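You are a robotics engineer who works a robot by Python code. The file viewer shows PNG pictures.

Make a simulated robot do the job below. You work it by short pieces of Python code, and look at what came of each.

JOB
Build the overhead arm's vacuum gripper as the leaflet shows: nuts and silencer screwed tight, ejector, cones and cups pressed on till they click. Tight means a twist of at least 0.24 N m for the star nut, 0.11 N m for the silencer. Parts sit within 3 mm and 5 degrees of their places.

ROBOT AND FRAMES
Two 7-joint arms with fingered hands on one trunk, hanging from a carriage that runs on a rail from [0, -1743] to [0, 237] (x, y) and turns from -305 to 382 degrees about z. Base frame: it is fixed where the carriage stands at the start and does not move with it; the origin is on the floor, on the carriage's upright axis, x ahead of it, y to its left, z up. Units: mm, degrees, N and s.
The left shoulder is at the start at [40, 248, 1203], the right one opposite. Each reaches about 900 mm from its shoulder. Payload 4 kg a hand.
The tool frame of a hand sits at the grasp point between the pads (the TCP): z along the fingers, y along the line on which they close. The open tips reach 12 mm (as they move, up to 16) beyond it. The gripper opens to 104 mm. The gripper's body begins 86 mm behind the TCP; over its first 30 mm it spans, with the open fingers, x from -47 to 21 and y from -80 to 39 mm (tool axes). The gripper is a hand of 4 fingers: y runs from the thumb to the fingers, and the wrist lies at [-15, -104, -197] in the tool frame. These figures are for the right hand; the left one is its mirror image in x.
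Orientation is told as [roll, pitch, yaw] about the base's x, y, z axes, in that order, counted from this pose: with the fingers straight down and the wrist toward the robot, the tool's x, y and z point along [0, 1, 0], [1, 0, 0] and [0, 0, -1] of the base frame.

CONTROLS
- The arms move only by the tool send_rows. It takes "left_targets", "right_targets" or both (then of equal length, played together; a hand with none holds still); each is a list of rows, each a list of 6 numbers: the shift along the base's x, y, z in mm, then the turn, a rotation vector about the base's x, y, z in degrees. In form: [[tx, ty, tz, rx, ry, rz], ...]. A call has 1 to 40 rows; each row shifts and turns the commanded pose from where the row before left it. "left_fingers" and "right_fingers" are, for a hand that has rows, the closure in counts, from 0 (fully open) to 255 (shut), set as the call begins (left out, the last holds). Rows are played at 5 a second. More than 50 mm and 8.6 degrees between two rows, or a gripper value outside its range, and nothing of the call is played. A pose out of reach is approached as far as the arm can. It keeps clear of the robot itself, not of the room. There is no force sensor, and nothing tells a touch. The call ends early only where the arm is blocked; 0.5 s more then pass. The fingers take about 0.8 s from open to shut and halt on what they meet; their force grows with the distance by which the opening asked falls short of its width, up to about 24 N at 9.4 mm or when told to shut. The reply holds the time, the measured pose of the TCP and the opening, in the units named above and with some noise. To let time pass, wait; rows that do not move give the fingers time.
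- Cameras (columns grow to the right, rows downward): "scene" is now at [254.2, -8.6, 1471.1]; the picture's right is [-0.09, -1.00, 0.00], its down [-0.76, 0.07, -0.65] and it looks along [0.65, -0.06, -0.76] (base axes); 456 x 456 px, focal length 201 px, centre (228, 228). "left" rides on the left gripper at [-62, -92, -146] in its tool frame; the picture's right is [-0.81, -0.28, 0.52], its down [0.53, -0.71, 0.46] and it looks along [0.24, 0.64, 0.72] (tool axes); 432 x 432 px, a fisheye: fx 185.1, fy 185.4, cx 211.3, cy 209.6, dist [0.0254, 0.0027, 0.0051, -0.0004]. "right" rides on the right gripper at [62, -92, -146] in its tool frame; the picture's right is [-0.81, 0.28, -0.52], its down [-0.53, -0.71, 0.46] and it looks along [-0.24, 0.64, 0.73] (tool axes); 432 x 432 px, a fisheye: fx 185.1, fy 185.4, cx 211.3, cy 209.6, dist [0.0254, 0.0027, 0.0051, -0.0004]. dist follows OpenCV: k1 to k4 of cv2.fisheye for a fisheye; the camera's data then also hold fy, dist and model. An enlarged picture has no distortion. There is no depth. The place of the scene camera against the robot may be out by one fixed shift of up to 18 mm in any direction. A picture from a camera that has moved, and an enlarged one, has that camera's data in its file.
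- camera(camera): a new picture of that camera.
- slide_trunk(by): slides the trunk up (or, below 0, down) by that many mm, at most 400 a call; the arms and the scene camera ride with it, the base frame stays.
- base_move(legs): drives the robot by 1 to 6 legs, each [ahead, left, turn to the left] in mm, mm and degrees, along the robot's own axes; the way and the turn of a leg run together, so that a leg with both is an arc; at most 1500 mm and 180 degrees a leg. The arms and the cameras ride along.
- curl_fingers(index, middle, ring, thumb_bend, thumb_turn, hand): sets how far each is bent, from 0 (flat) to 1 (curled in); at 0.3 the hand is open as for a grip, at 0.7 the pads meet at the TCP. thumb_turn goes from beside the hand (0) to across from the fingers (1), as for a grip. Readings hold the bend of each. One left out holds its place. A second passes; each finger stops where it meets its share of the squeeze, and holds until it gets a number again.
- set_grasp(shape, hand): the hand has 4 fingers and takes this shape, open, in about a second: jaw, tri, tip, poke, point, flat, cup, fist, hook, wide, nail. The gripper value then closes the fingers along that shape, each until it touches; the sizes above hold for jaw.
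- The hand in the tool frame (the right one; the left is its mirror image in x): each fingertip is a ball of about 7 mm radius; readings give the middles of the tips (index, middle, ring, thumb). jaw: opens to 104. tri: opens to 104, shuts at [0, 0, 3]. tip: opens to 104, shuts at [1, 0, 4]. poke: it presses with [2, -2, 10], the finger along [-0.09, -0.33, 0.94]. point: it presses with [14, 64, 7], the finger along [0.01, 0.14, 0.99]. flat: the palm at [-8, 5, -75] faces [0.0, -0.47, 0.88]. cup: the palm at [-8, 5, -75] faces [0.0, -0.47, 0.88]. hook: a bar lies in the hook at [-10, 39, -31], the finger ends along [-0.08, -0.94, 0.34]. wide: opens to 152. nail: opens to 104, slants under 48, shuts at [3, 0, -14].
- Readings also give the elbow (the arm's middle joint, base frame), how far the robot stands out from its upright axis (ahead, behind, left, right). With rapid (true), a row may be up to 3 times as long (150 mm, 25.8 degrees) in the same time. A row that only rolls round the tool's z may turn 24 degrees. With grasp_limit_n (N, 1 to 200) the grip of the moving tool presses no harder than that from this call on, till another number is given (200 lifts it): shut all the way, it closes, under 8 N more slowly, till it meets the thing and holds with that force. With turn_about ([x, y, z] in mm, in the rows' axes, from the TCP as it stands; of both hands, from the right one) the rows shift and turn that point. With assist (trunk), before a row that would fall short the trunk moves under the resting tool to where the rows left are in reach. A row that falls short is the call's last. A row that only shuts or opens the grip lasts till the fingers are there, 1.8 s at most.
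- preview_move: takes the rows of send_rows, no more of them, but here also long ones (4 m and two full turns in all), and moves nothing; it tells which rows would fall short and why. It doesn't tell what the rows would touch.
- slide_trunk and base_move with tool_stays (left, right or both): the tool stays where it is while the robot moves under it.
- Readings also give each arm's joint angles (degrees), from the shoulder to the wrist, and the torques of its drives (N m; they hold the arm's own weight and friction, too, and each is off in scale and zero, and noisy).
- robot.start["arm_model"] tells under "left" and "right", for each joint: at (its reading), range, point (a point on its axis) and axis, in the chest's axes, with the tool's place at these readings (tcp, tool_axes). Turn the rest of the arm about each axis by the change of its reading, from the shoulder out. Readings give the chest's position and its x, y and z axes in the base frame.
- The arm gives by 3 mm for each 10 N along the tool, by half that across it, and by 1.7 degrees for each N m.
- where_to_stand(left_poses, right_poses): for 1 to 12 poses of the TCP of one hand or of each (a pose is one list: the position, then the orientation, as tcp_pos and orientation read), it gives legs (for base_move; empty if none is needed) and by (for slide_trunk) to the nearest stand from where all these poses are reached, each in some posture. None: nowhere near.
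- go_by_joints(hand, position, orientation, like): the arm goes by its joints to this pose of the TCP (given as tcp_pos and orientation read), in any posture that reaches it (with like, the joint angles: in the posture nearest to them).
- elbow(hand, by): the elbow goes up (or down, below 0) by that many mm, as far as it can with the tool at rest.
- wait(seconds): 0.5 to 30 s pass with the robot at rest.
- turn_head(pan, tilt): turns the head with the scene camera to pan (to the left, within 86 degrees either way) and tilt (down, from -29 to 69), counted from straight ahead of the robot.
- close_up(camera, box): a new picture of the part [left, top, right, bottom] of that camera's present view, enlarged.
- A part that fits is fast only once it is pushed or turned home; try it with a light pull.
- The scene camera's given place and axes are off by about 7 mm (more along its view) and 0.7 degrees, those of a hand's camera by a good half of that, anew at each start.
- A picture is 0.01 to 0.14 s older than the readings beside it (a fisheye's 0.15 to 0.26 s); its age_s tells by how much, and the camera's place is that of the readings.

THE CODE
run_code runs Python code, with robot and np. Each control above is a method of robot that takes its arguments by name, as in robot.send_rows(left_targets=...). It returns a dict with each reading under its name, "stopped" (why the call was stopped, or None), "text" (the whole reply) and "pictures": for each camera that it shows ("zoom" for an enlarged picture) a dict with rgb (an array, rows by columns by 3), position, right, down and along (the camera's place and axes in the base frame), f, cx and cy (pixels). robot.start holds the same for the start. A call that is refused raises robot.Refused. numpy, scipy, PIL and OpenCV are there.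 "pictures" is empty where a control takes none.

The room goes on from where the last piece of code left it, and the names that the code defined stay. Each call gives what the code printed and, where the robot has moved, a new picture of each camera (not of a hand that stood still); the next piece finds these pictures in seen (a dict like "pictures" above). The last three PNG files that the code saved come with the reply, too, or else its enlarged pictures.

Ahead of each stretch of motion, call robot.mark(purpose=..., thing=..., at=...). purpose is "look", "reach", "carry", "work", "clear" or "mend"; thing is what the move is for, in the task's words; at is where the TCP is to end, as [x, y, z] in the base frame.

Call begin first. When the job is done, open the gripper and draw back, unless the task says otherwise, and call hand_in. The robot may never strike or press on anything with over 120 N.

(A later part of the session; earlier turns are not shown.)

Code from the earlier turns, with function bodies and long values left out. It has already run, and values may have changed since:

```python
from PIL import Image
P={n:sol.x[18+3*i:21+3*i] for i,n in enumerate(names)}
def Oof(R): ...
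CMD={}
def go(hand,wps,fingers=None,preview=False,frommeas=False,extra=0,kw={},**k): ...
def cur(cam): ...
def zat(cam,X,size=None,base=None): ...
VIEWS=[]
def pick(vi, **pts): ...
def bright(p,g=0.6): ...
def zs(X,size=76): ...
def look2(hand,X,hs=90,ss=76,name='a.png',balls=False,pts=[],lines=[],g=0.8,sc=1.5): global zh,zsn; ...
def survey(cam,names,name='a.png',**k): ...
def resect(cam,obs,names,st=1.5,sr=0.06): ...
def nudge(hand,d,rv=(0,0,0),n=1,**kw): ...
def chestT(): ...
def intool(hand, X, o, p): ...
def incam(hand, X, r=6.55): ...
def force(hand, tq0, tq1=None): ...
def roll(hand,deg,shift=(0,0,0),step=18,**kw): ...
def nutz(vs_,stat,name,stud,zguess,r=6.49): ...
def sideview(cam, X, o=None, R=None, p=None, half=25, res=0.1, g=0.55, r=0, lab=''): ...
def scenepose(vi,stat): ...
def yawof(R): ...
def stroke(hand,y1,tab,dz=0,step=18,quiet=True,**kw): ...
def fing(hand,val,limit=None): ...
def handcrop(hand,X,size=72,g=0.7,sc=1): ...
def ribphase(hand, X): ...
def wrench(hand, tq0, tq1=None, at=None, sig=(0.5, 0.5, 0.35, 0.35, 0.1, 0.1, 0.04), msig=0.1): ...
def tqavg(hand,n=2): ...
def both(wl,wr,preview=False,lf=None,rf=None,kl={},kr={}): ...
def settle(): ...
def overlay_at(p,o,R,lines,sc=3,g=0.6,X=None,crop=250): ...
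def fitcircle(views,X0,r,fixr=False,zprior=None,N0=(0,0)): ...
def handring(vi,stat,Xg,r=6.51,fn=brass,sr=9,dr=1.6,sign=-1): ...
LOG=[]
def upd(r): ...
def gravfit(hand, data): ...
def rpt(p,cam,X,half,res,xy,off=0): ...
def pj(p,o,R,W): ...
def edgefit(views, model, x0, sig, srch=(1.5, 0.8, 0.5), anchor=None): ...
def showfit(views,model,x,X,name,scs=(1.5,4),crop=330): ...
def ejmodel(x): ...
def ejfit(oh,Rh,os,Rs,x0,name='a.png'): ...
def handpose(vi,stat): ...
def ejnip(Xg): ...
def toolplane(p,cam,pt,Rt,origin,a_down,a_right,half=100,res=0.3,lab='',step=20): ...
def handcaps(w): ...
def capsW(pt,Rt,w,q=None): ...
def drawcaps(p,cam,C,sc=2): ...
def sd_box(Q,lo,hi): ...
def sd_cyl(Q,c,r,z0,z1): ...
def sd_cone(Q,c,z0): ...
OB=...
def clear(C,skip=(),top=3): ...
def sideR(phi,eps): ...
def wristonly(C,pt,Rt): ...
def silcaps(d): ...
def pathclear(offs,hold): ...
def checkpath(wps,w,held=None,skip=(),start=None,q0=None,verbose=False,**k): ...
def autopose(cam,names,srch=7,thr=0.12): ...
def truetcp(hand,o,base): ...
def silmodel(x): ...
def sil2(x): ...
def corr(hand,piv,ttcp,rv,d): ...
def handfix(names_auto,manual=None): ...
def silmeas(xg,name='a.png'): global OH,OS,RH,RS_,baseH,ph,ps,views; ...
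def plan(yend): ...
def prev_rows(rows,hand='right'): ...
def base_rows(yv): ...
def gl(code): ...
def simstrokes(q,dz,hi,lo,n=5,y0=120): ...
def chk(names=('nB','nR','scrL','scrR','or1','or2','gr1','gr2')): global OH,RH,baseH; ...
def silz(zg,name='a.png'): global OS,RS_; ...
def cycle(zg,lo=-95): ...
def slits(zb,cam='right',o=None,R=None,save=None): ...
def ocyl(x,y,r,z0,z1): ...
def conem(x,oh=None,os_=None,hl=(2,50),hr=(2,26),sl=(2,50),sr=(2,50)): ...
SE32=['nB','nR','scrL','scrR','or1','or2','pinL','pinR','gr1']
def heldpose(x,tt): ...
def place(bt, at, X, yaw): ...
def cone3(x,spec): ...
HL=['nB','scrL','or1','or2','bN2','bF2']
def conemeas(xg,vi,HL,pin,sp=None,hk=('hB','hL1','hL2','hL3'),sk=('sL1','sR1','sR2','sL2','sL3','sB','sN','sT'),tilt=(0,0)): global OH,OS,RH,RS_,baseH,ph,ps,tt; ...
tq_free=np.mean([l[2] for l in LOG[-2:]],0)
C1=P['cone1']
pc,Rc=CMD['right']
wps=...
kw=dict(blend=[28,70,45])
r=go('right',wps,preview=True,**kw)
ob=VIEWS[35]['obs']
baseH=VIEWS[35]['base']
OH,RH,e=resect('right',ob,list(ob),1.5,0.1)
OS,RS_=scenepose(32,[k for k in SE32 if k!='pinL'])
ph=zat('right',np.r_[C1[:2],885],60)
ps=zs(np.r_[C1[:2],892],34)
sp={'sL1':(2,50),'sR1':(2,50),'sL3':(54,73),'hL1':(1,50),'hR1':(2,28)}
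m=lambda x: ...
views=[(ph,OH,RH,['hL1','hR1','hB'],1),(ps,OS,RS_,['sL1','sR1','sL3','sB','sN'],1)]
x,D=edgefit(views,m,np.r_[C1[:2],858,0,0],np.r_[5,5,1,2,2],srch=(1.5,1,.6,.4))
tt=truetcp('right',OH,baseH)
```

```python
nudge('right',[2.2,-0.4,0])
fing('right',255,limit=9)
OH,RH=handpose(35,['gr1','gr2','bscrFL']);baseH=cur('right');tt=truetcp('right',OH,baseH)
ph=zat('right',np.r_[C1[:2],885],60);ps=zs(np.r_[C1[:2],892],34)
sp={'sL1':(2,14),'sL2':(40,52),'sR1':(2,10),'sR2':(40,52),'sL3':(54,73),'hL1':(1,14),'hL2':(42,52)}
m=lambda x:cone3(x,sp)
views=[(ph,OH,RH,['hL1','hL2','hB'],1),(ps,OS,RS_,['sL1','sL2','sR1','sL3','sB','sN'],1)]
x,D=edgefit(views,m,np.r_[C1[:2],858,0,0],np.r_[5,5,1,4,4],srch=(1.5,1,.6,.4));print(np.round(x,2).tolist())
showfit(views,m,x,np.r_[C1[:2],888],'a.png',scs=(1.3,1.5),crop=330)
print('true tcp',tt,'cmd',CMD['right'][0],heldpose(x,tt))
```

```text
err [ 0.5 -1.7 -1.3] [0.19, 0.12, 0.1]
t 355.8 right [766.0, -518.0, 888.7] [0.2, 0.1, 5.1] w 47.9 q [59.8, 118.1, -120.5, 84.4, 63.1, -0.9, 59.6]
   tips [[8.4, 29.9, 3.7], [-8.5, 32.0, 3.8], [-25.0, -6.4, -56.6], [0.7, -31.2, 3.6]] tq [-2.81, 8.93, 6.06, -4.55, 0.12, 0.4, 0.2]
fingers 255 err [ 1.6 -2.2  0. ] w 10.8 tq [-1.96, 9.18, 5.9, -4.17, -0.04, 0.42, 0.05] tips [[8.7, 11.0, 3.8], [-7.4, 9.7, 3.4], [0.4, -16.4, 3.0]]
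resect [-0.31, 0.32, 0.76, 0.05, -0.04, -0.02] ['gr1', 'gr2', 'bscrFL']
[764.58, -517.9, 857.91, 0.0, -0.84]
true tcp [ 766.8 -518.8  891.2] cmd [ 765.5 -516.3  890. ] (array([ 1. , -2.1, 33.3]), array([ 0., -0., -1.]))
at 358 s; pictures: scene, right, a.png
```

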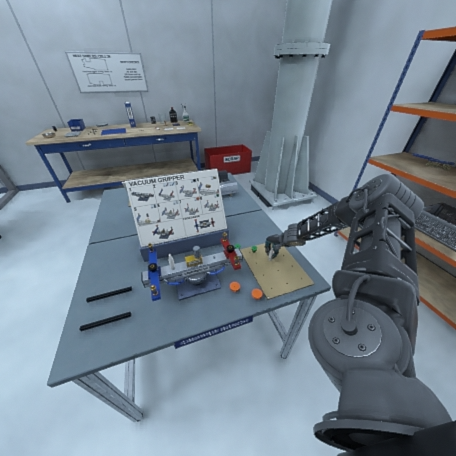

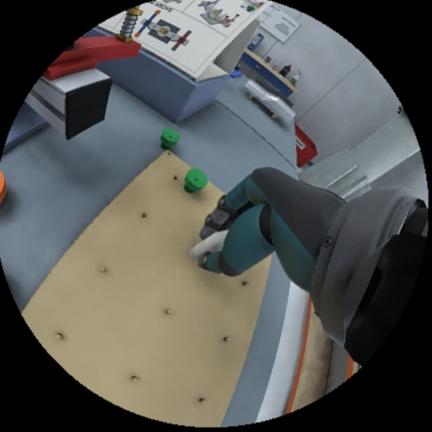

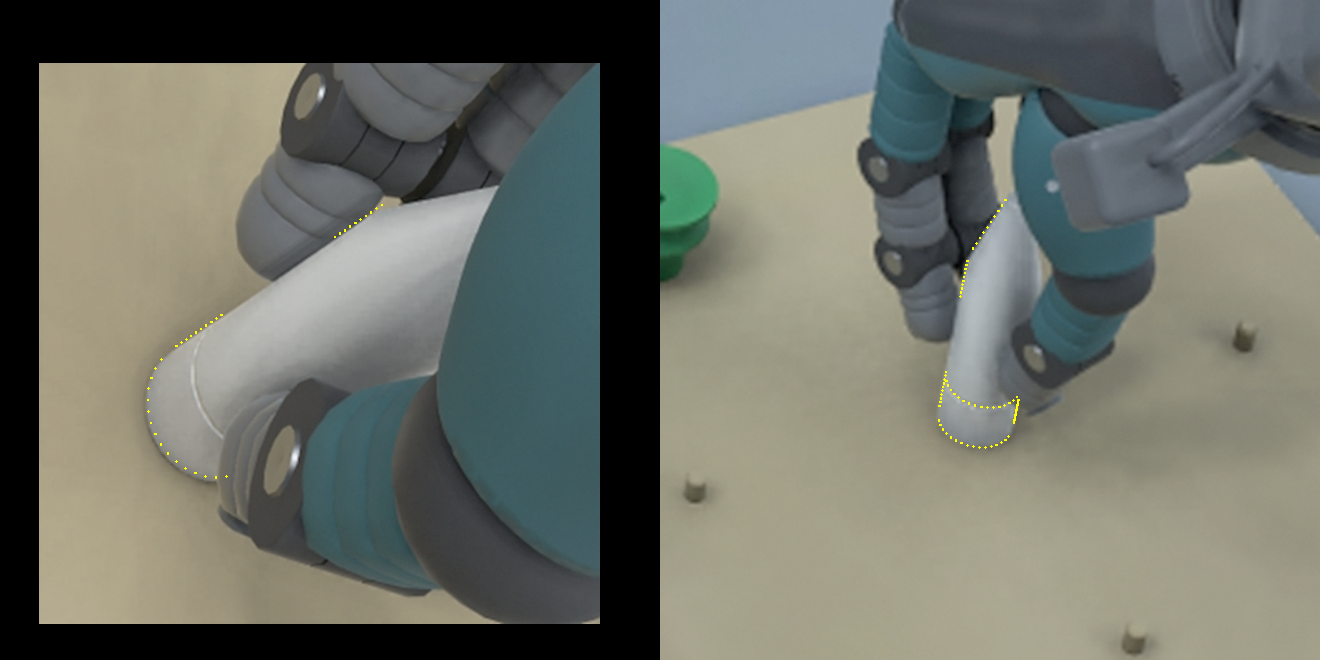

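```python
bt,at=heldpose(x,tt);OB.pop('cone1',None)
pc,Rc=CMD['right']
pT,RT=place(bt,at,P['pinR']+[0,0,7],-55);pT=pT+[-1.0,2.0,-1]
held=[(bt+at*9,bt+at*50,9)]
wps=[(pc+[0,0,70],Rc),([760,-420,1080],[0,0,-12]),(pT+[0,0,62],RT),(pT,RT)]
kw=dict(blend=[45,70,35])
q,end=checkpath(wps,14,held=held,**kw);r=go('right',wps,preview=True,**kw);print(pT,Oof(RT))
print(clear(capsW(pT+[0,0,-21],RT,31,q),top=4))
```

```text
15 rows; least clearances [(2.6, 0, 'pegs', 'held'), (18.3, 14, 'beam', 'held'), (27.5, 13, 'sil', 'thumb'), (28.4, 1, 'pegs', 'held')] q end [ 26. 100. -47. 101.  64. -88. 126.] margin 27 elbow [ 518.8 -447.5 1345.9]
15 rows: every row is in reach
right fingertips at the last pose, as now bent (base frame): [[774.0, -245.0, 1017.0], [759.0, -253.0, 1017.0], [737.0, -251.0, 1079.0], [751.0, -228.0, 1018.0]]
[ 759.7 -238.7 1021. ] [  0.3   0.9 -55. ]
[(8.7, 'nutR', 'middle'), (10.7, 'redbar', 'middletip'), (15.6, 'ej', 'thumb'), (17.6, 'beam', 'thumbtip')]
at 358 s; pictures: scene
```

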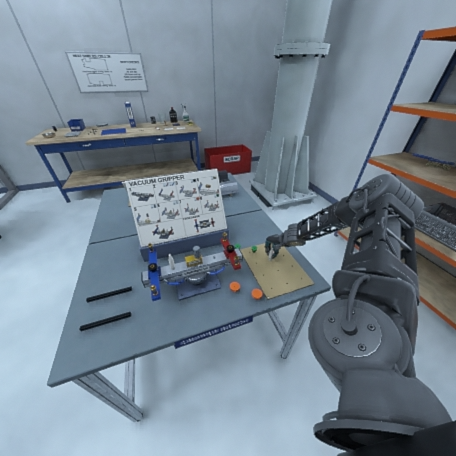

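```python
robot.mark(purpose='carry',thing='white cone',at=pT.tolist())
go('right',wps,**kw);settle()
v=survey('right',['pinR','nB','nR','scrL','scrR','or1','or2','gr1','gr2','rN','rF','bN2','bF2'],'b.png',cols=7,srch=5)
look2('right',P['pinR']+[0,0,20],hs=90,ss=40)
```

```text
rows 15 err [ 1.3 -3.  -0.6] [0.01, 0.09, 0.4]
["right joints allow a turn about the tool's z of: [40.0, -360.0]"]
t 361.4 right [761.0, -241.7, 1020.4] [0.2, 1.0, -54.6] w 9.4 q [16.6, 102.3, -39.8, 100.9, 66.7, -85.2, 126.4]
   tips [[8.7, 11.0, 3.8], [-8.8, 9.0, 3.7], [-25.0, -4.6, -64.8], [0.2, -14.5, 2.2]] tq [7.73, 16.4, 8.46, -1.88, -0.53, -0.31, 0.13]
view 36 right ['pinR', 'nR', 'scrL', 'scrR', 'or1', 'or2', 'gr1', 'gr2', 'rN', 'rF']
at 362 s; pictures: scene, right, b.png, a.png
```

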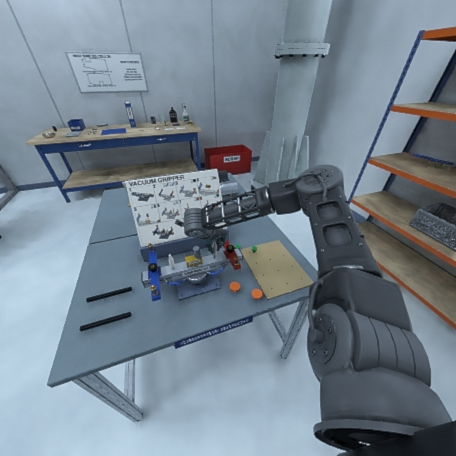

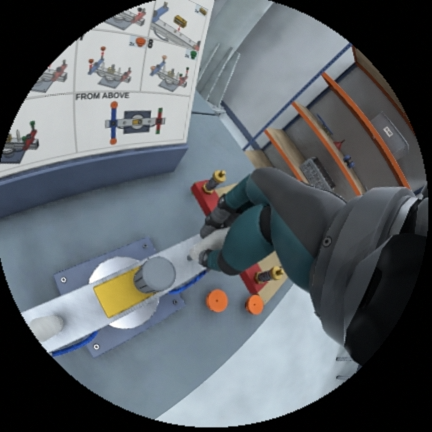

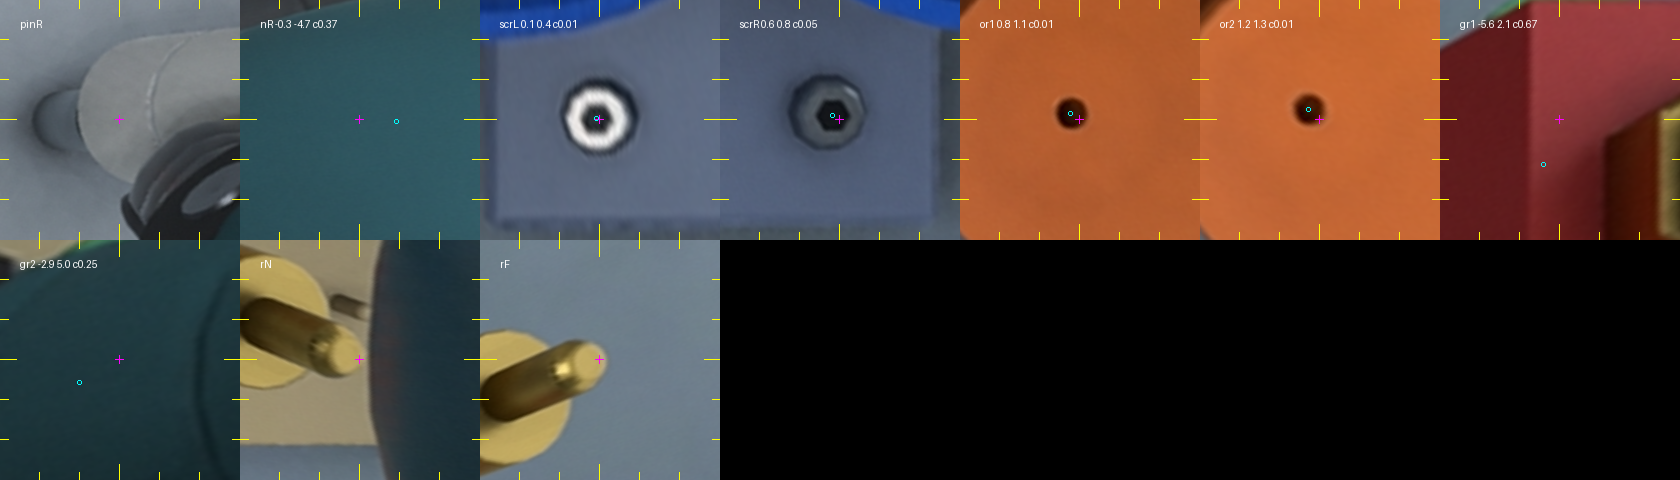

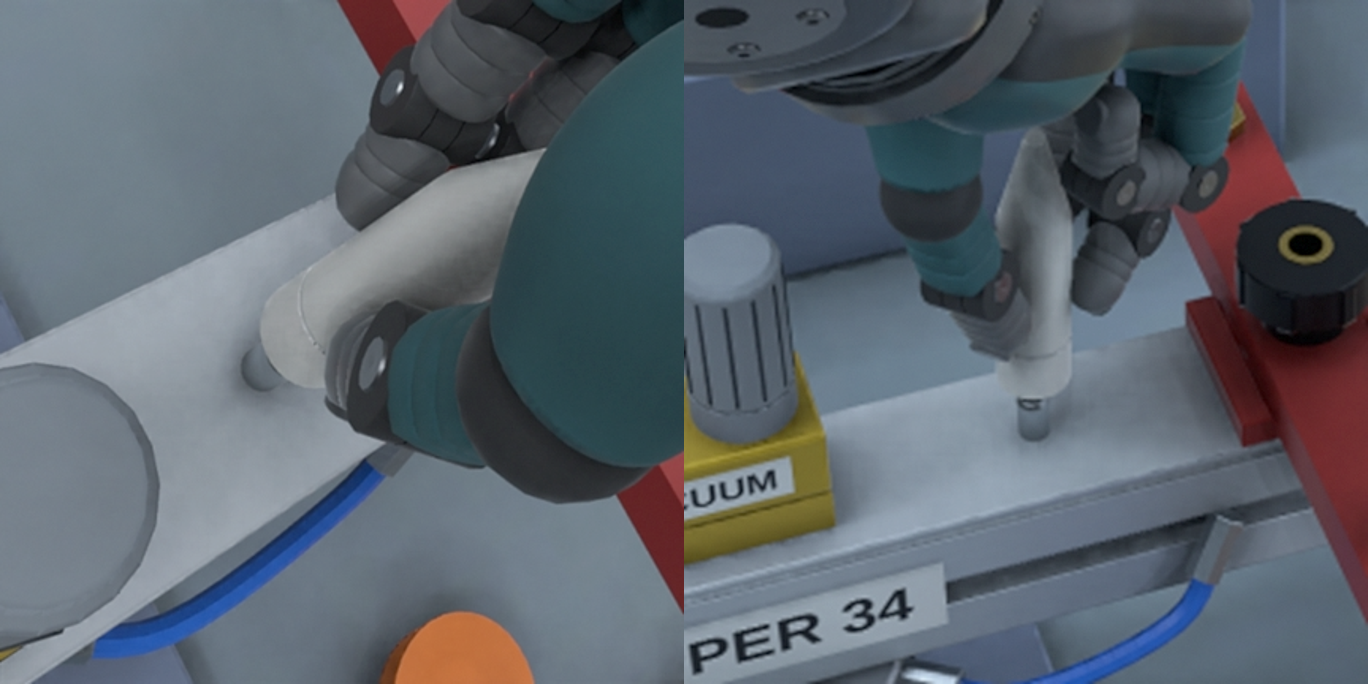

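```python
pick(36,nR=None,gr1=None,gr2=None,rN=(344,355),rF=(590,358))
HL=['scrL','scrR','or1','or2','rN','rF']
spR={'sL1':(2,11),'sR1':(2,13),'sL2':(44,52),'sL3':(54,70),'hL1':(1,14),'hL2':(42,52),'hL3':(53,60),'_t':(180,270)}
skR=('sL1','sR1','sL2','sL3','sB','sN')
x=conemeas(P['pinR']+[0.5,-1,7],36,HL,'pinR',sp=spR,sk=skR,tilt=(2,1))
```

```text
resect [0.65, -0.84, 0.71, 0.02, 0.15, -0.12] ['scrL', 'scrR', 'or1', 'or2', 'rN', 'rF']
cone [761.16, -238.92, 987.73, 2.62, 0.09] off [ 1.1 -1.1  5.9] tcp [ 761.9 -242.4 1021. ] cmd [ 759.7 -238.7 1021. ] in hand (array([ 1.2, -2.7, 33.3]), array([-0.,  0., -1.]))
at 362 s; pictures: a.png
```

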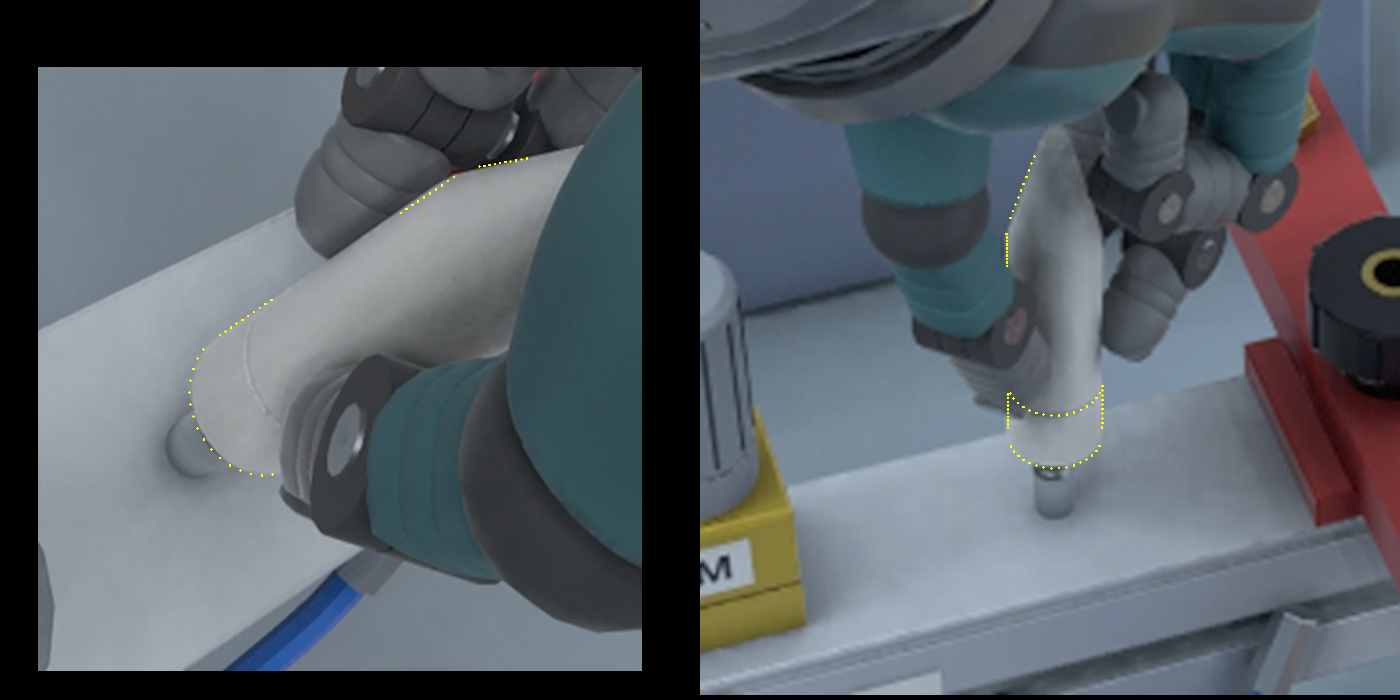

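```python
rv=np.r_[-x[3:5],0];d=corr('right',x[:3],tt,rv,P['pinR']+[0,0,2]-x[:3]);print(d)
nudge('right',d,rv,n=2);settle()
x=conemeas(P['pinR']+[0,0,2],36,HL,'pinR',sp=spR,sk=skR)
```

```text
[-1.1  2.6 -3.8]
err [ 0.3 -2.8  0.9] [-0.04, 0.15, 0.09]
t 362.7 right [758.8, -238.9, 1018.1] [-1.3, -1.2, -54.9] w 9.4 q [15.7, 99.4, -37.5, 100.2, 64.0, -89.8, 126.3]
   tips [[8.7, 11.0, 3.8], [-8.8, 9.0, 3.7], [-25.0, -4.6, -64.8], [0.2, -14.5, 2.2]] tq [8.54, 16.27, 9.2, -1.75, -0.58, -0.35, 0.11]
resect [-1.45, -1.3, 0.58, -0.1, 0.05, -0.16] ['scrL', 'scrR', 'or1', 'or2', 'rF']
cone [759.47, -237.92, 984.4, -0.02, -0.22] off [-0.6 -0.1  2.6] tcp [ 758.8 -239.1 1017.6] cmd [ 758.5 -236.1 1017.2] in hand (array([ 2. , -1.1, 33.1]), array([-0.,  0., -1.]))
at 363 s; pictures: scene, right, a.png
```

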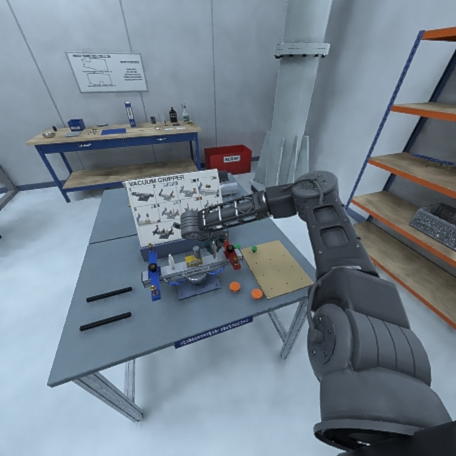

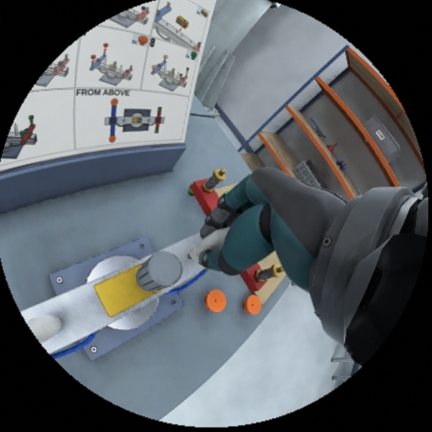

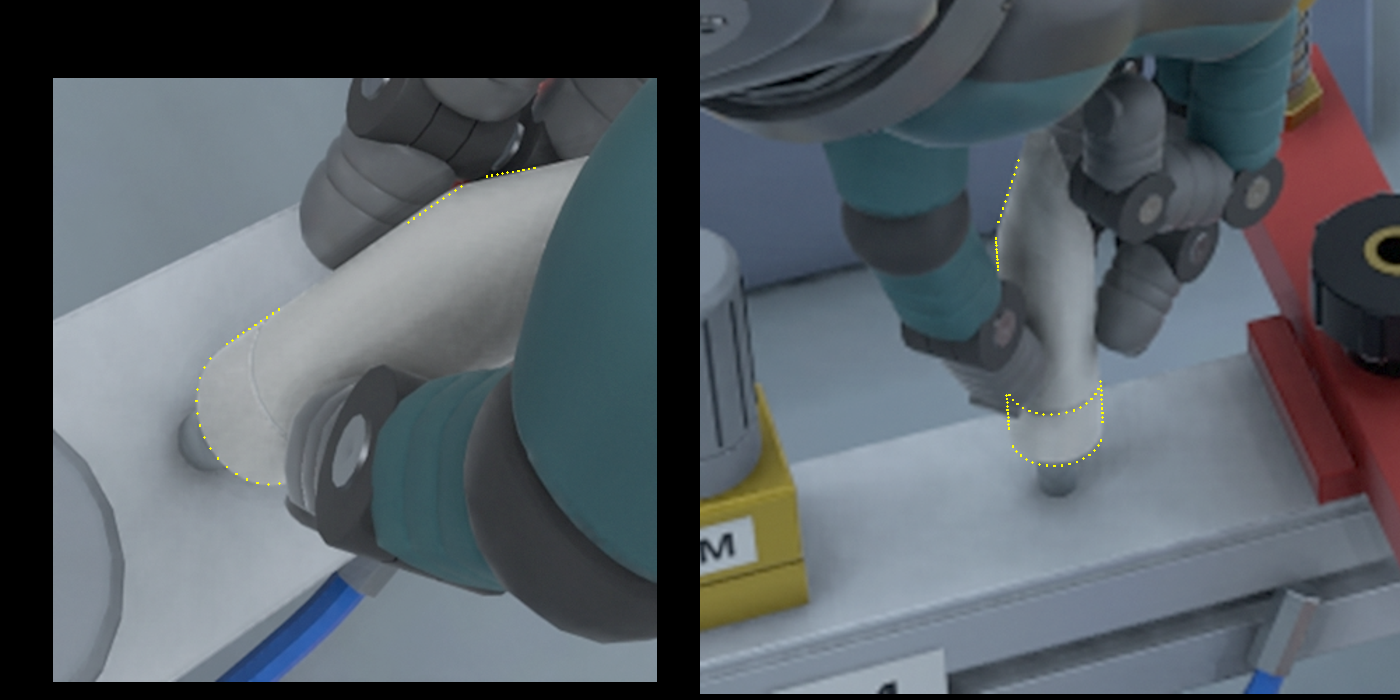

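```python
tq_free=np.mean([l[2] for l in LOG[-2:]],0)
robot.mark(purpose='work',thing='white cone',at=(CMD['right'][0]+[0,0,-20]).tolist())
nudge('right',[0.4,0,-11],n=3);F=wrench('right',tq_free)
if F[2]>-3.5:
    nudge('right',[0,0,-9],n=3,grasp_limit_n=14);settle();wrench('right',tq_free)
    x=conemeas(P['pinR']+[0,0,-11.5],36,HL,'pinR',sp=spR,sk=skR)
```

```text
err [ 0.1 -2.1 -0.2] [0.12, 0.27, -0.11]
t 364.3 right [759.0, -238.2, 1006.0] [-1.3, -1.0, -55.1] w 9.6 q [15.2, 98.1, -37.8, 99.5, 62.8, -89.4, 126.8]
   tips [[8.1, 10.9, 4.5], [-8.8, 9.0, 3.7], [-25.0, -4.6, -64.8], [0.2, -16.6, 2.5]] tq [8.4, 16.43, 8.54, -1.61, -0.47, -0.24, 0.13]
F [ 0.1  0.1 -1.3] M [0.02, -0.0, -0.02] sd Fz 0.8 Mz 0.07
err [ 0.7 -3.6  3.8] [-0.11, -0.26, 0.3]
t 365.2 right [759.6, -239.7, 1001.0] [-1.0, -1.5, -54.7] w 10.7 q [14.9, 97.8, -38.1, 99.6, 62.1, -88.8, 127.1]
   tips [[8.6, 10.4, 2.7], [-7.4, 7.6, 3.7], [-25.0, -4.6, -64.8], [0.7, -15.2, 2.4]] tq [6.52, 12.71, 7.22, -0.98, -0.14, 0.72, 0.08]
F [ 2.5  2.3 -8.8] M [-0.05, -0.02, -0.05] sd Fz 0.8 Mz 0.07
resect [-0.95, -0.88, -1.23, 0.02, -0.01, -0.04] ['scrL', 'scrR', 'or1', 'or2', 'rF']
cone [759.86, -238.2, 968.86, -0.36, -0.21] off [ -0.2  -0.4 -12.9] tcp [ 759.7 -239.3 1001.7] cmd [ 758.9 -236.1  997.2] in hand (array([ 1.4, -1.6, 32.8]), array([-0.,  0., -1.]))
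at 366 s; pictures: scene, right, a.png
```

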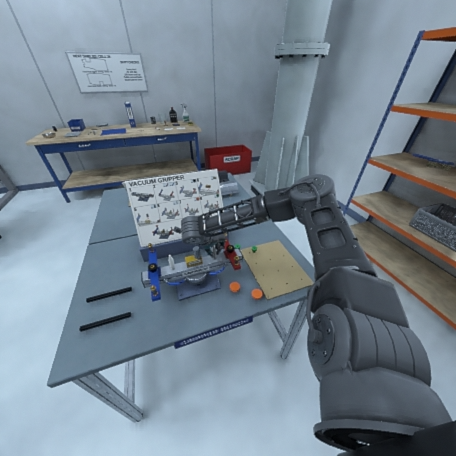

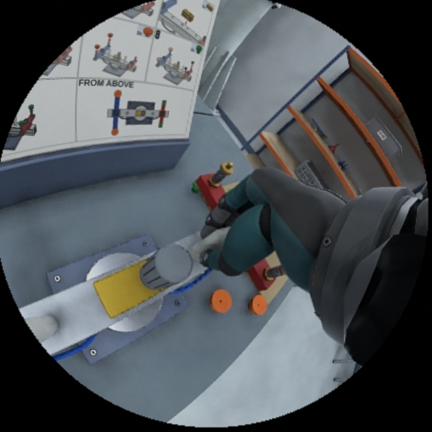

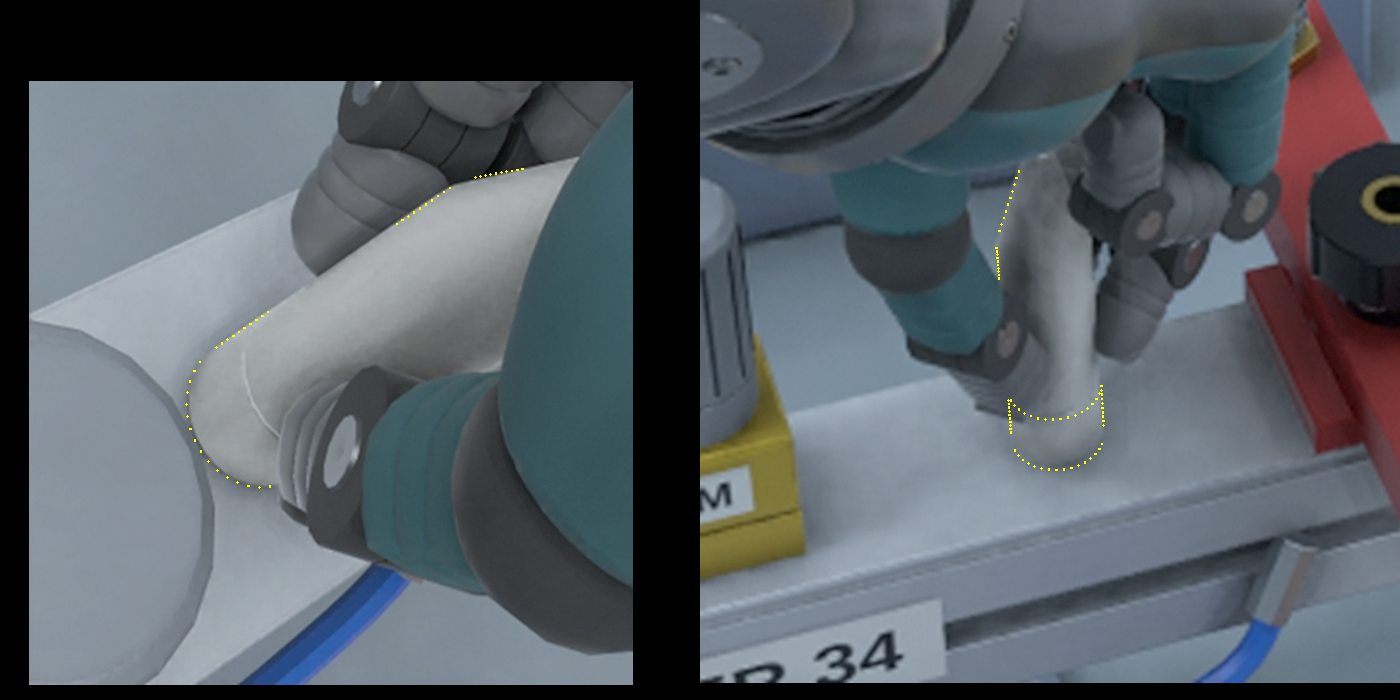

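```python
nudge('right',[0,0,-3],n=1);wrench('right',tq_free)
nudge('right',[0,0,11.5],n=3);settle();wrench('right',tq_free)
x=conemeas(P['pinR']+[0,0,-10.5],36,HL,'pinR',sp=spR,sk=skR)
```

```text
err [ 0.8 -3.7  6.4] [-0.06, -0.35, 0.3]
t 366.1 right [759.7, -239.8, 1000.6] [-0.9, -1.5, -54.7] w 10.1 q [14.8, 97.8, -38.2, 99.6, 62.0, -88.7, 127.2]
   tips [[7.7, 9.9, 3.8], [-7.8, 7.9, 4.3], [-25.0, -4.6, -64.8], [0.7, -15.2, 2.4]] tq [4.91, 10.48, 5.98, -1.87, -0.2, 1.22, 0.18]
F [  5.2   2.  -15.2] M [-0.03, -0.01, 0.0] sd Fz 0.8 Mz 0.07
err [-1.5 -3.7 -4.1] [-0.15, -0.04, 0.49]
t 367.2 right [757.4, -239.8, 1001.6] [-1.2, -1.4, -54.5] w 9.1 q [15.0, 98.2, -38.2, 99.8, 62.5, -88.7, 126.8]
   tips [[8.6, 11.1, 4.2], [-7.8, 7.9, 4.3], [-25.0, -4.6, -64.8], [1.5, -14.5, 2.6]] tq [10.04, 18.1, 10.64, -1.78, -0.78, -1.04, 0.09]
F [-2.4 -0.5  5.9] M [-0.02, -0.0, -0.05] sd Fz 0.8 Mz 0.07
resect [0.23, -0.09, 0.07, -0.03, 0.09, -0.04] ['scrL', 'scrR', 'or1', 'or2', 'rF']
cone [759.88, -237.95, 969.41, -0.24, -0.6] off [ -0.2  -0.1 -12.4] tcp [ 759.  -239.5 1003.6] cmd [ 758.9 -236.1 1005.7] in hand (array([ 2.3, -1.6, 34.1]), array([-0.,  0., -1.]))
at 368 s; pictures: scene, a.png
```

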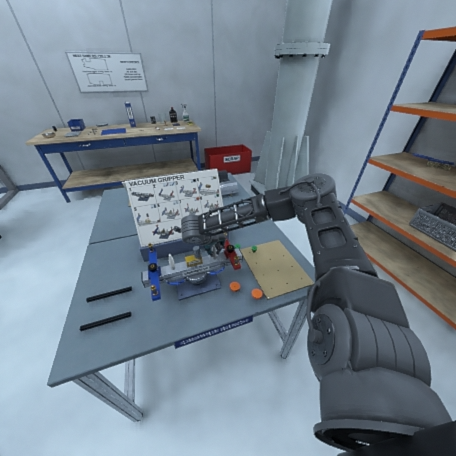

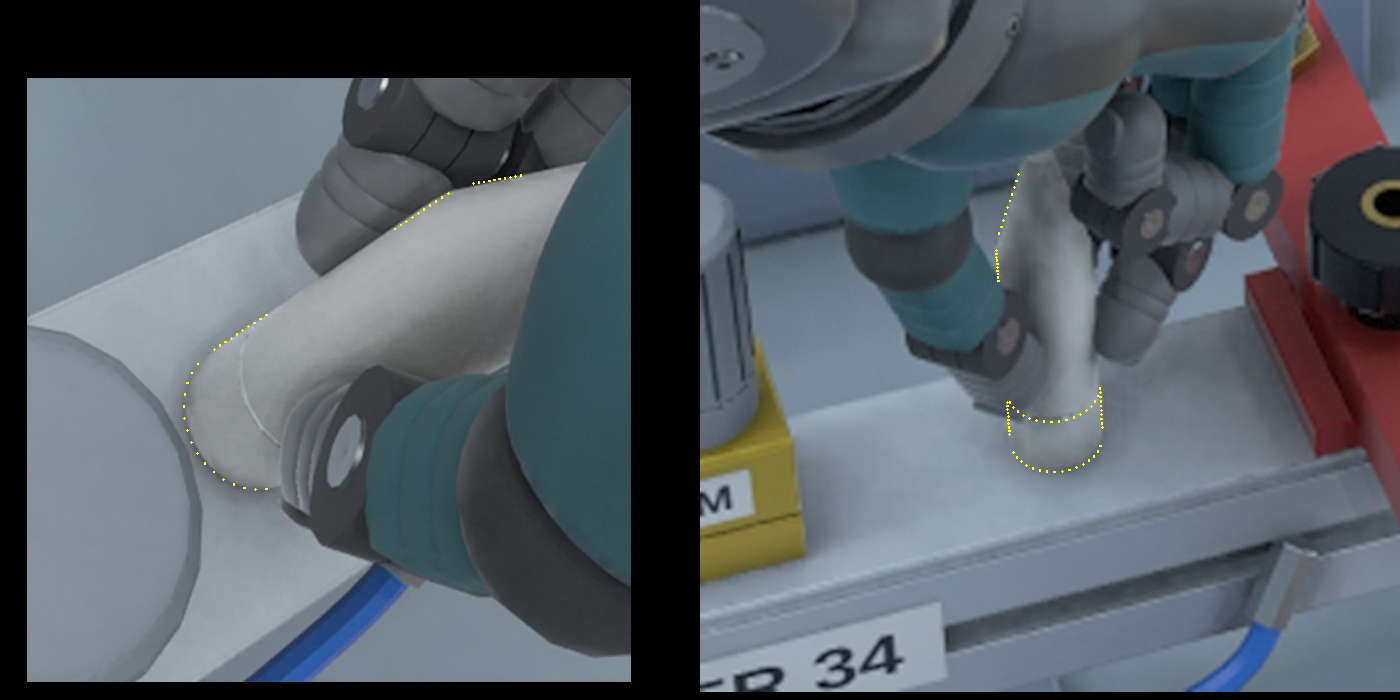

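```python
robot.mark(purpose='clear',thing='white cone',at=[759,-236,1095])
fing('right',150);settle()
x=conemeas(P['pinR']+[0,0,-12],36,HL,'pinR',sp={'sL1':(2,30),'sR1':(2,40),'sL2':(44,52),'sL3':(54,70),'hL1':(1,40),'hL2':(40,52),'hR1':(2,25)},hk=('hB','hL1','hL2','hR1'),sk=('sL1','sR1','sL3','sB','sN'))
def conez(pin,keys=('sB','sN','sL1','sR1','sL3','sR3','sT')):
    ps=zs(P[pin]+[0,0,24],34);sp={'sL1':(2,50),'sR1':(2,50),'sL3':(54,73),'sR3':(54,73)}
    m=lambda x:cone3(np.r_[P[pin][0],P[pin][1]+x[1],x[0],x[2],0],sp);vw=[(ps,OS,RS_,list(keys),1)]
    x,D=edgefit(vw,m,np.array([969.7,0,0]),np.r_[3,1,2.],srch=(1.2,.7,.4));print(pin,np.round(x,2).tolist())
    M=m(x);return overlay_at(ps,OS,RS_,[M[k] for k in keys],1.6,0.7,P[pin]+[0,0,24],300)
Image.fromarray(np.hstack([conez('pinL',('sB','sN','sL1','sR1')),conez('pinR',('sB','sN','sL1','sR1'))])).save('b.png')
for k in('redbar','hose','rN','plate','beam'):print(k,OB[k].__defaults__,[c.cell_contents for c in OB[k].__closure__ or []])
```

```text
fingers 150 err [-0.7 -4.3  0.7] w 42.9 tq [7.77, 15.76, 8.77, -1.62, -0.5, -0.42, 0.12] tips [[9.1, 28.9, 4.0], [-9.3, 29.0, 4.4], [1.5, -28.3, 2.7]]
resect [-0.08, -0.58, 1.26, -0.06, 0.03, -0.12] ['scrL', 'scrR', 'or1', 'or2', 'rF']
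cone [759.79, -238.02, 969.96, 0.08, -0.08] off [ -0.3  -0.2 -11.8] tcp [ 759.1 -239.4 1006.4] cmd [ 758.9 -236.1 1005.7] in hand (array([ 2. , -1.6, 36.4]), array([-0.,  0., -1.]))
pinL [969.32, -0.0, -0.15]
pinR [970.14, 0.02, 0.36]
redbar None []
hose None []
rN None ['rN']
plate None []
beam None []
at 370 s; pictures: scene, right, a.png, b.png
```

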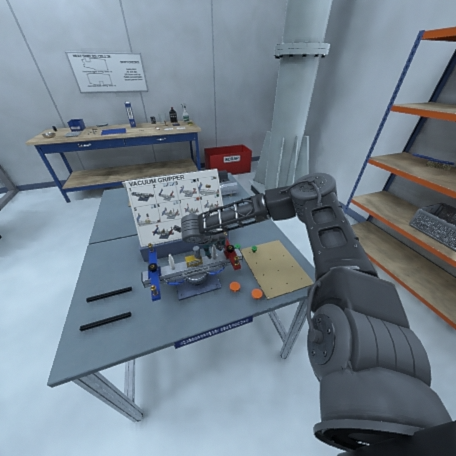

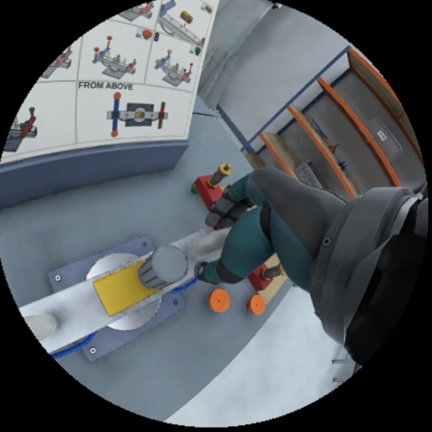

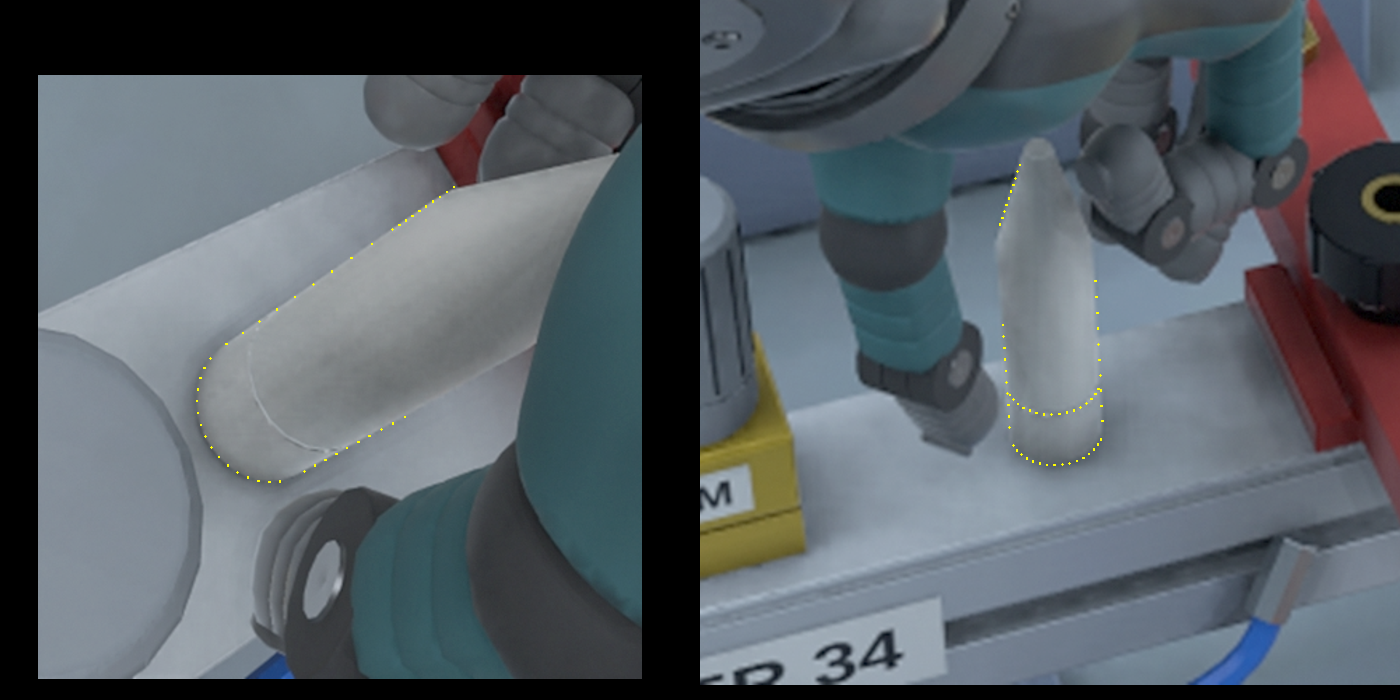

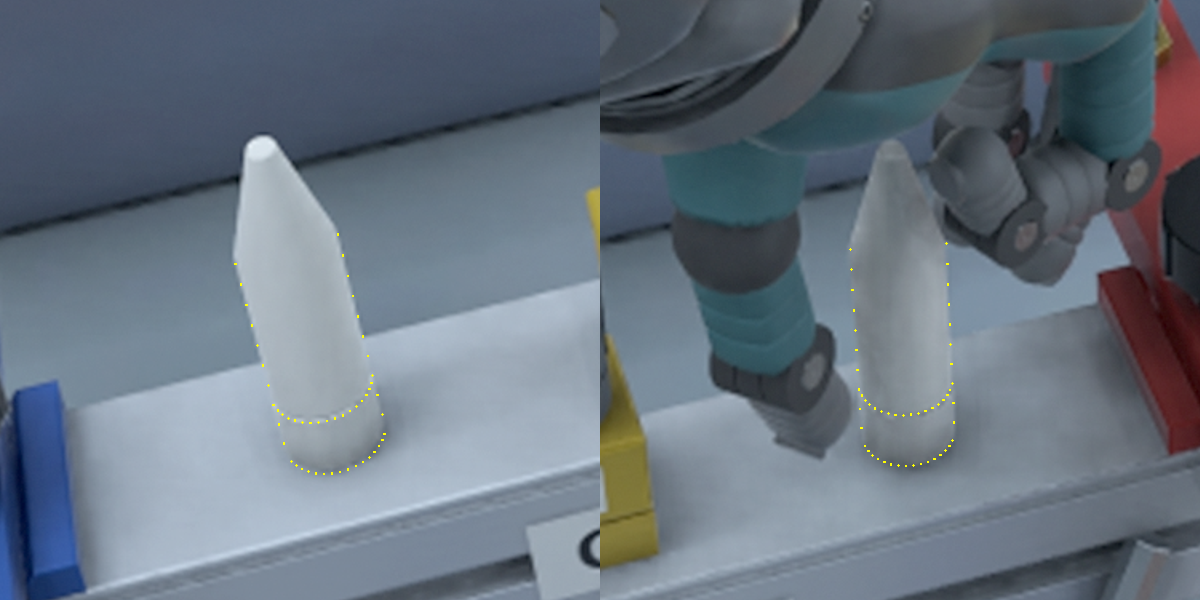

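```python
OB['coneR']=ocyl(760.2,-237.7,9,969,1045)
def bbox(k):
    g=np.stack(np.meshgrid(np.arange(560,1000,2.),np.arange(-420,80,2.),np.arange(850,1060,2.),indexing='ij'),-1).reshape(-1,3);d=OB[k](g);s=g[d<=0.5];return (s.min(0),s.max(0)) if len(s) else None
for k in('redbar','bluebar','hose','rN','plate','beam','stand','or1','board'):print(k,bbox(k))
ims=[]
for n in('or1','or2','gr1','gr2'):
    ims.append(sideview('scene',np.r_[P[n][:2],P[n][2]-6],OS,RS_,half=28,res=0.14,lab=n))
Image.fromarray(np.hstack(ims)).save('a.png')
p=zs(np.array([670,-310,930.]),64);Image.fromarray(bright(p,0.7)['rgb']).resize((900,900),Image.BICUBIC).save('b.png')
```

```text
redbar (array([ 670., -330.,  970.]), array([ 850., -284.,  986.]))
bluebar (array([636., -20., 970.]), array([886.,  26., 986.]))
hose (array([ 722., -294.,  912.]), array([738., -16., 950.]))
rN (array([ 678., -316.,  986.]), array([ 694., -300., 1030.]))
plate (array([ 692., -242.,  850.]), array([828., -62., 866.]))
beam (array([ 738., -356.,  926.]), array([782.,  50., 970.]))
stand (array([ 956., -376.,  850.]), array([998.,  68., 940.]))
or1 (array([ 644., -316.,  850.]), array([ 686., -274.,  876.]))
board (array([ 572., -420.,  850.]), array([ 882., -402.,  858.]))
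at 370 s; pictures: a.png, b.png
```

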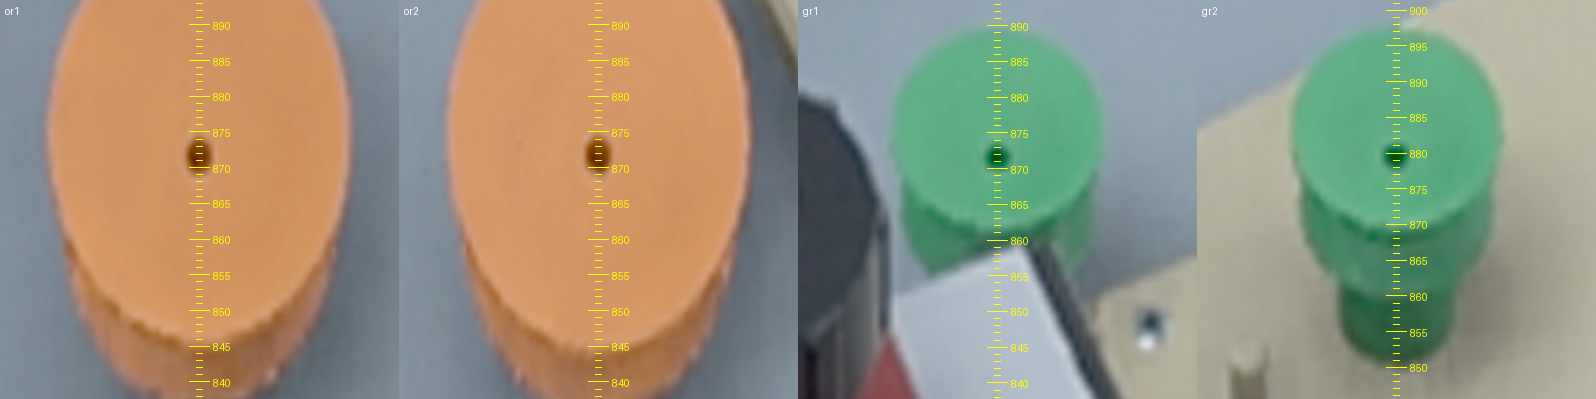

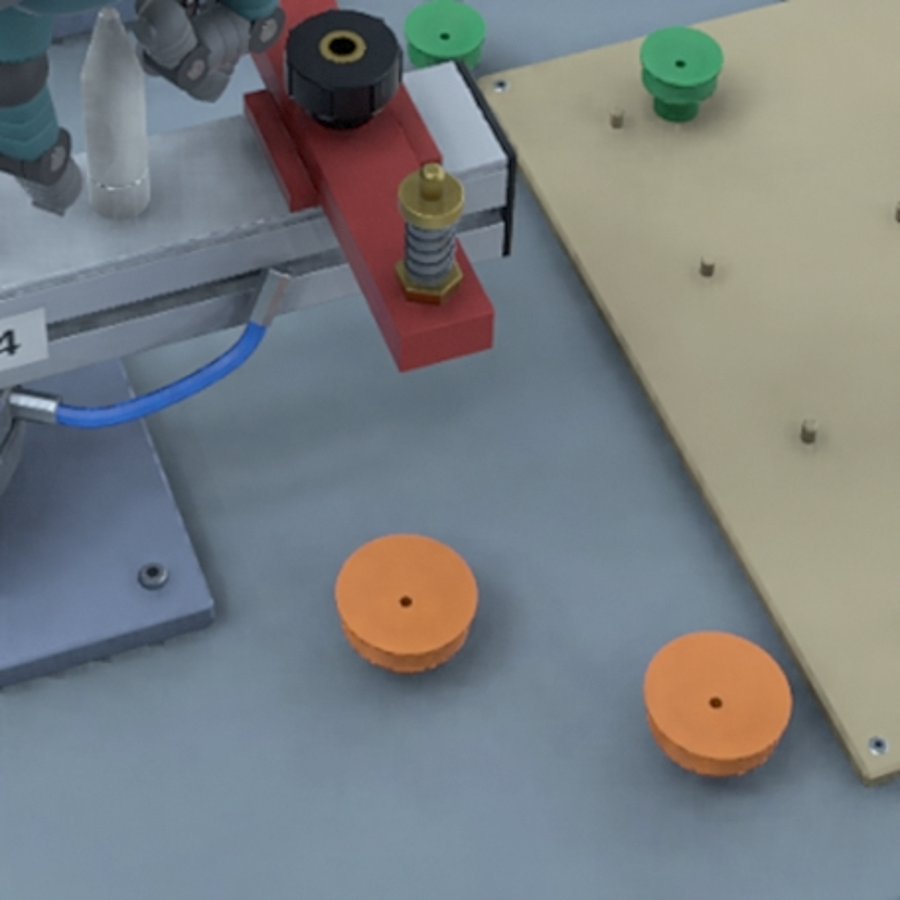

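```python
O2=P['or2'];pc,Rc=CMD['right']
wps=[(pc+[0,0,92],Rc),([625,-350,1085],[0,0,-25]),([O2[0]-1,O2[1]+2,980],[0,0,-12]),([O2[0]-1,O2[1]+2,874],[0,0,-12])]
kw=dict(blend=[28,60,45])
q,end=checkpath(wps,42,**kw);r=go('right',wps,preview=True,**kw)
q,end=checkpath(wps,29,**kw)
p=zs(np.array([680,-307,985.]),30)
Image.fromarray(overlay_at(p,OS,RS_,[np.linspace([672,-319.5,985.3],[672,-295.5,985.3],13),np.linspace([672,-319.5,985.3],[740,-319.5,985.3],18),np.linspace([672,-295.5,985.3],[740,-295.5,985.3],18),np.linspace([672,-319.5,970],[672,-295.5,970],13)],1.8,0.7,np.array([680,-307,985.]),350)).save('a.png')
```

```text
15 rows; least clearances [(10.7, 0, 'nutR', 'middletip'), (11.0, 14, 'table', 'thumbtip'), (12.7, 13, 'or2', 'middletip'), (17.7, 1, 'sil', 'thumb')] q end [  46.  116. -111.  127.    8.  -49.  137.] margin 17 elbow [ 453.1 -522.9 1380.3]
15 rows: every row is in reach
right fingertips at the last pose, as now bent (base frame): [[633.0, -365.0, 870.0], [629.0, -382.0, 870.0], [591.0, -391.0, 930.0], [575.0, -361.0, 871.0]]
15 rows; least clearances [(-1.0, 14, 'or2', 'middletip'), (1.4, 13, 'or2', 'middletip'), (11.9, 0, 'coneR', 'indextip'), (11.9, 1, 'coneR', 'indextip')] q end [  46.  116. -111.  127.    8.  -49.  137.] margin 17 elbow [ 453.1 -522.9 1380.3]
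at 370 s; pictures: scene, a.png
```

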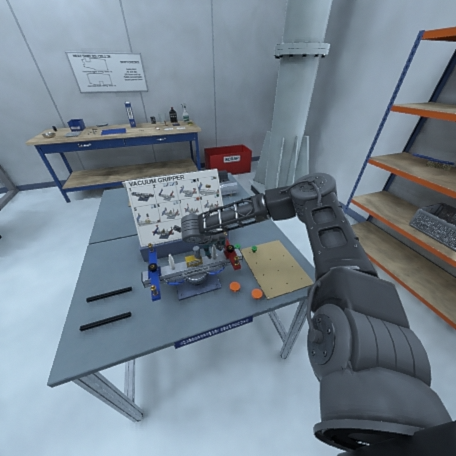

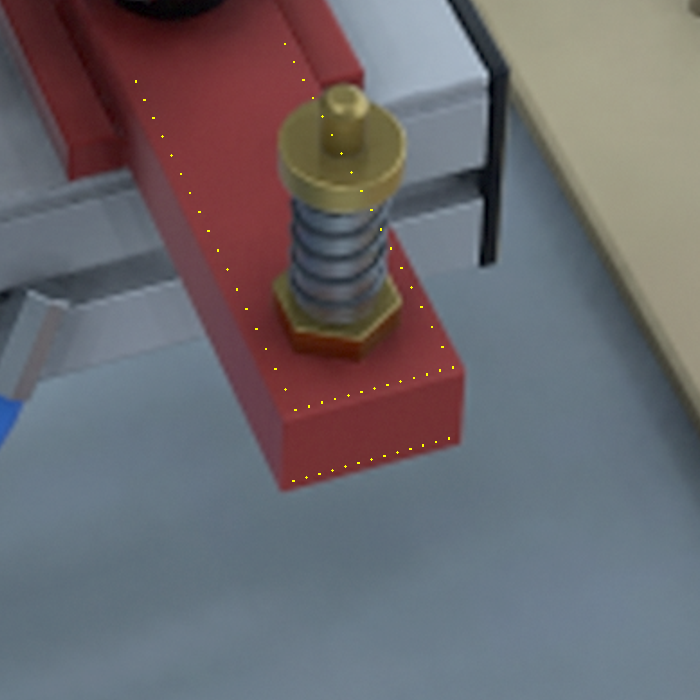

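```python
c0=clear(capsW(pc+[0,-3,0],Rc,41),top=3);print(c0)
robot.mark(purpose='reach',thing='orange cup',at=[O2[0],O2[1],874])
if c0[0][0]>4: go('right',wps,fingers=88,**kw)
else:
    go('right',[(pc+[0,0,70],Rc)],ease=False,v=36)
    go('right',[(pc+[0,0,92],Rc)]+wps[1:],fingers=88,blend=[15,60,45])
settle()
v=survey('right',['or2','or1','scrL','scrR','bscrNL','gr1','gr2','bscrFL'],'b.png',cols=8,srch=5)
look2('right',O2,hs=110,ss=50)
```

```text
[(5.8, 'nutR', 'middle'), (11.3, 'redbar', 'middletip'), (11.8, 'coneR', 'ring')]
rows 15 err [ 1.  -3.  -1.5] [-0.33, -0.13, 0.3]
["right joints allow a turn about the tool's z of: [90.0, -350.0]"]
t 373.0 right [603.1, -368.3, 872.5] [-0.3, -0.2, -11.7] w 66.7 q [47.6, 116.8, -112.8, 126.6, 7.2, -48.9, 136.7]
   tips [[9.2, 41.9, 4.4], [-9.1, 40.6, 4.0], [-24.6, -7.1, -56.1], [-0.4, -42.4, 3.3]] tq [0.16, 9.62, 4.78, -0.22, -0.38, -0.52, 0.16]
view 37 right ['or2', 'or1', 'scrL', 'scrR', 'bscrNL', 'gr1', 'gr2', 'bscrFL']
at 373 s; pictures: scene, right, b.png, a.png
```

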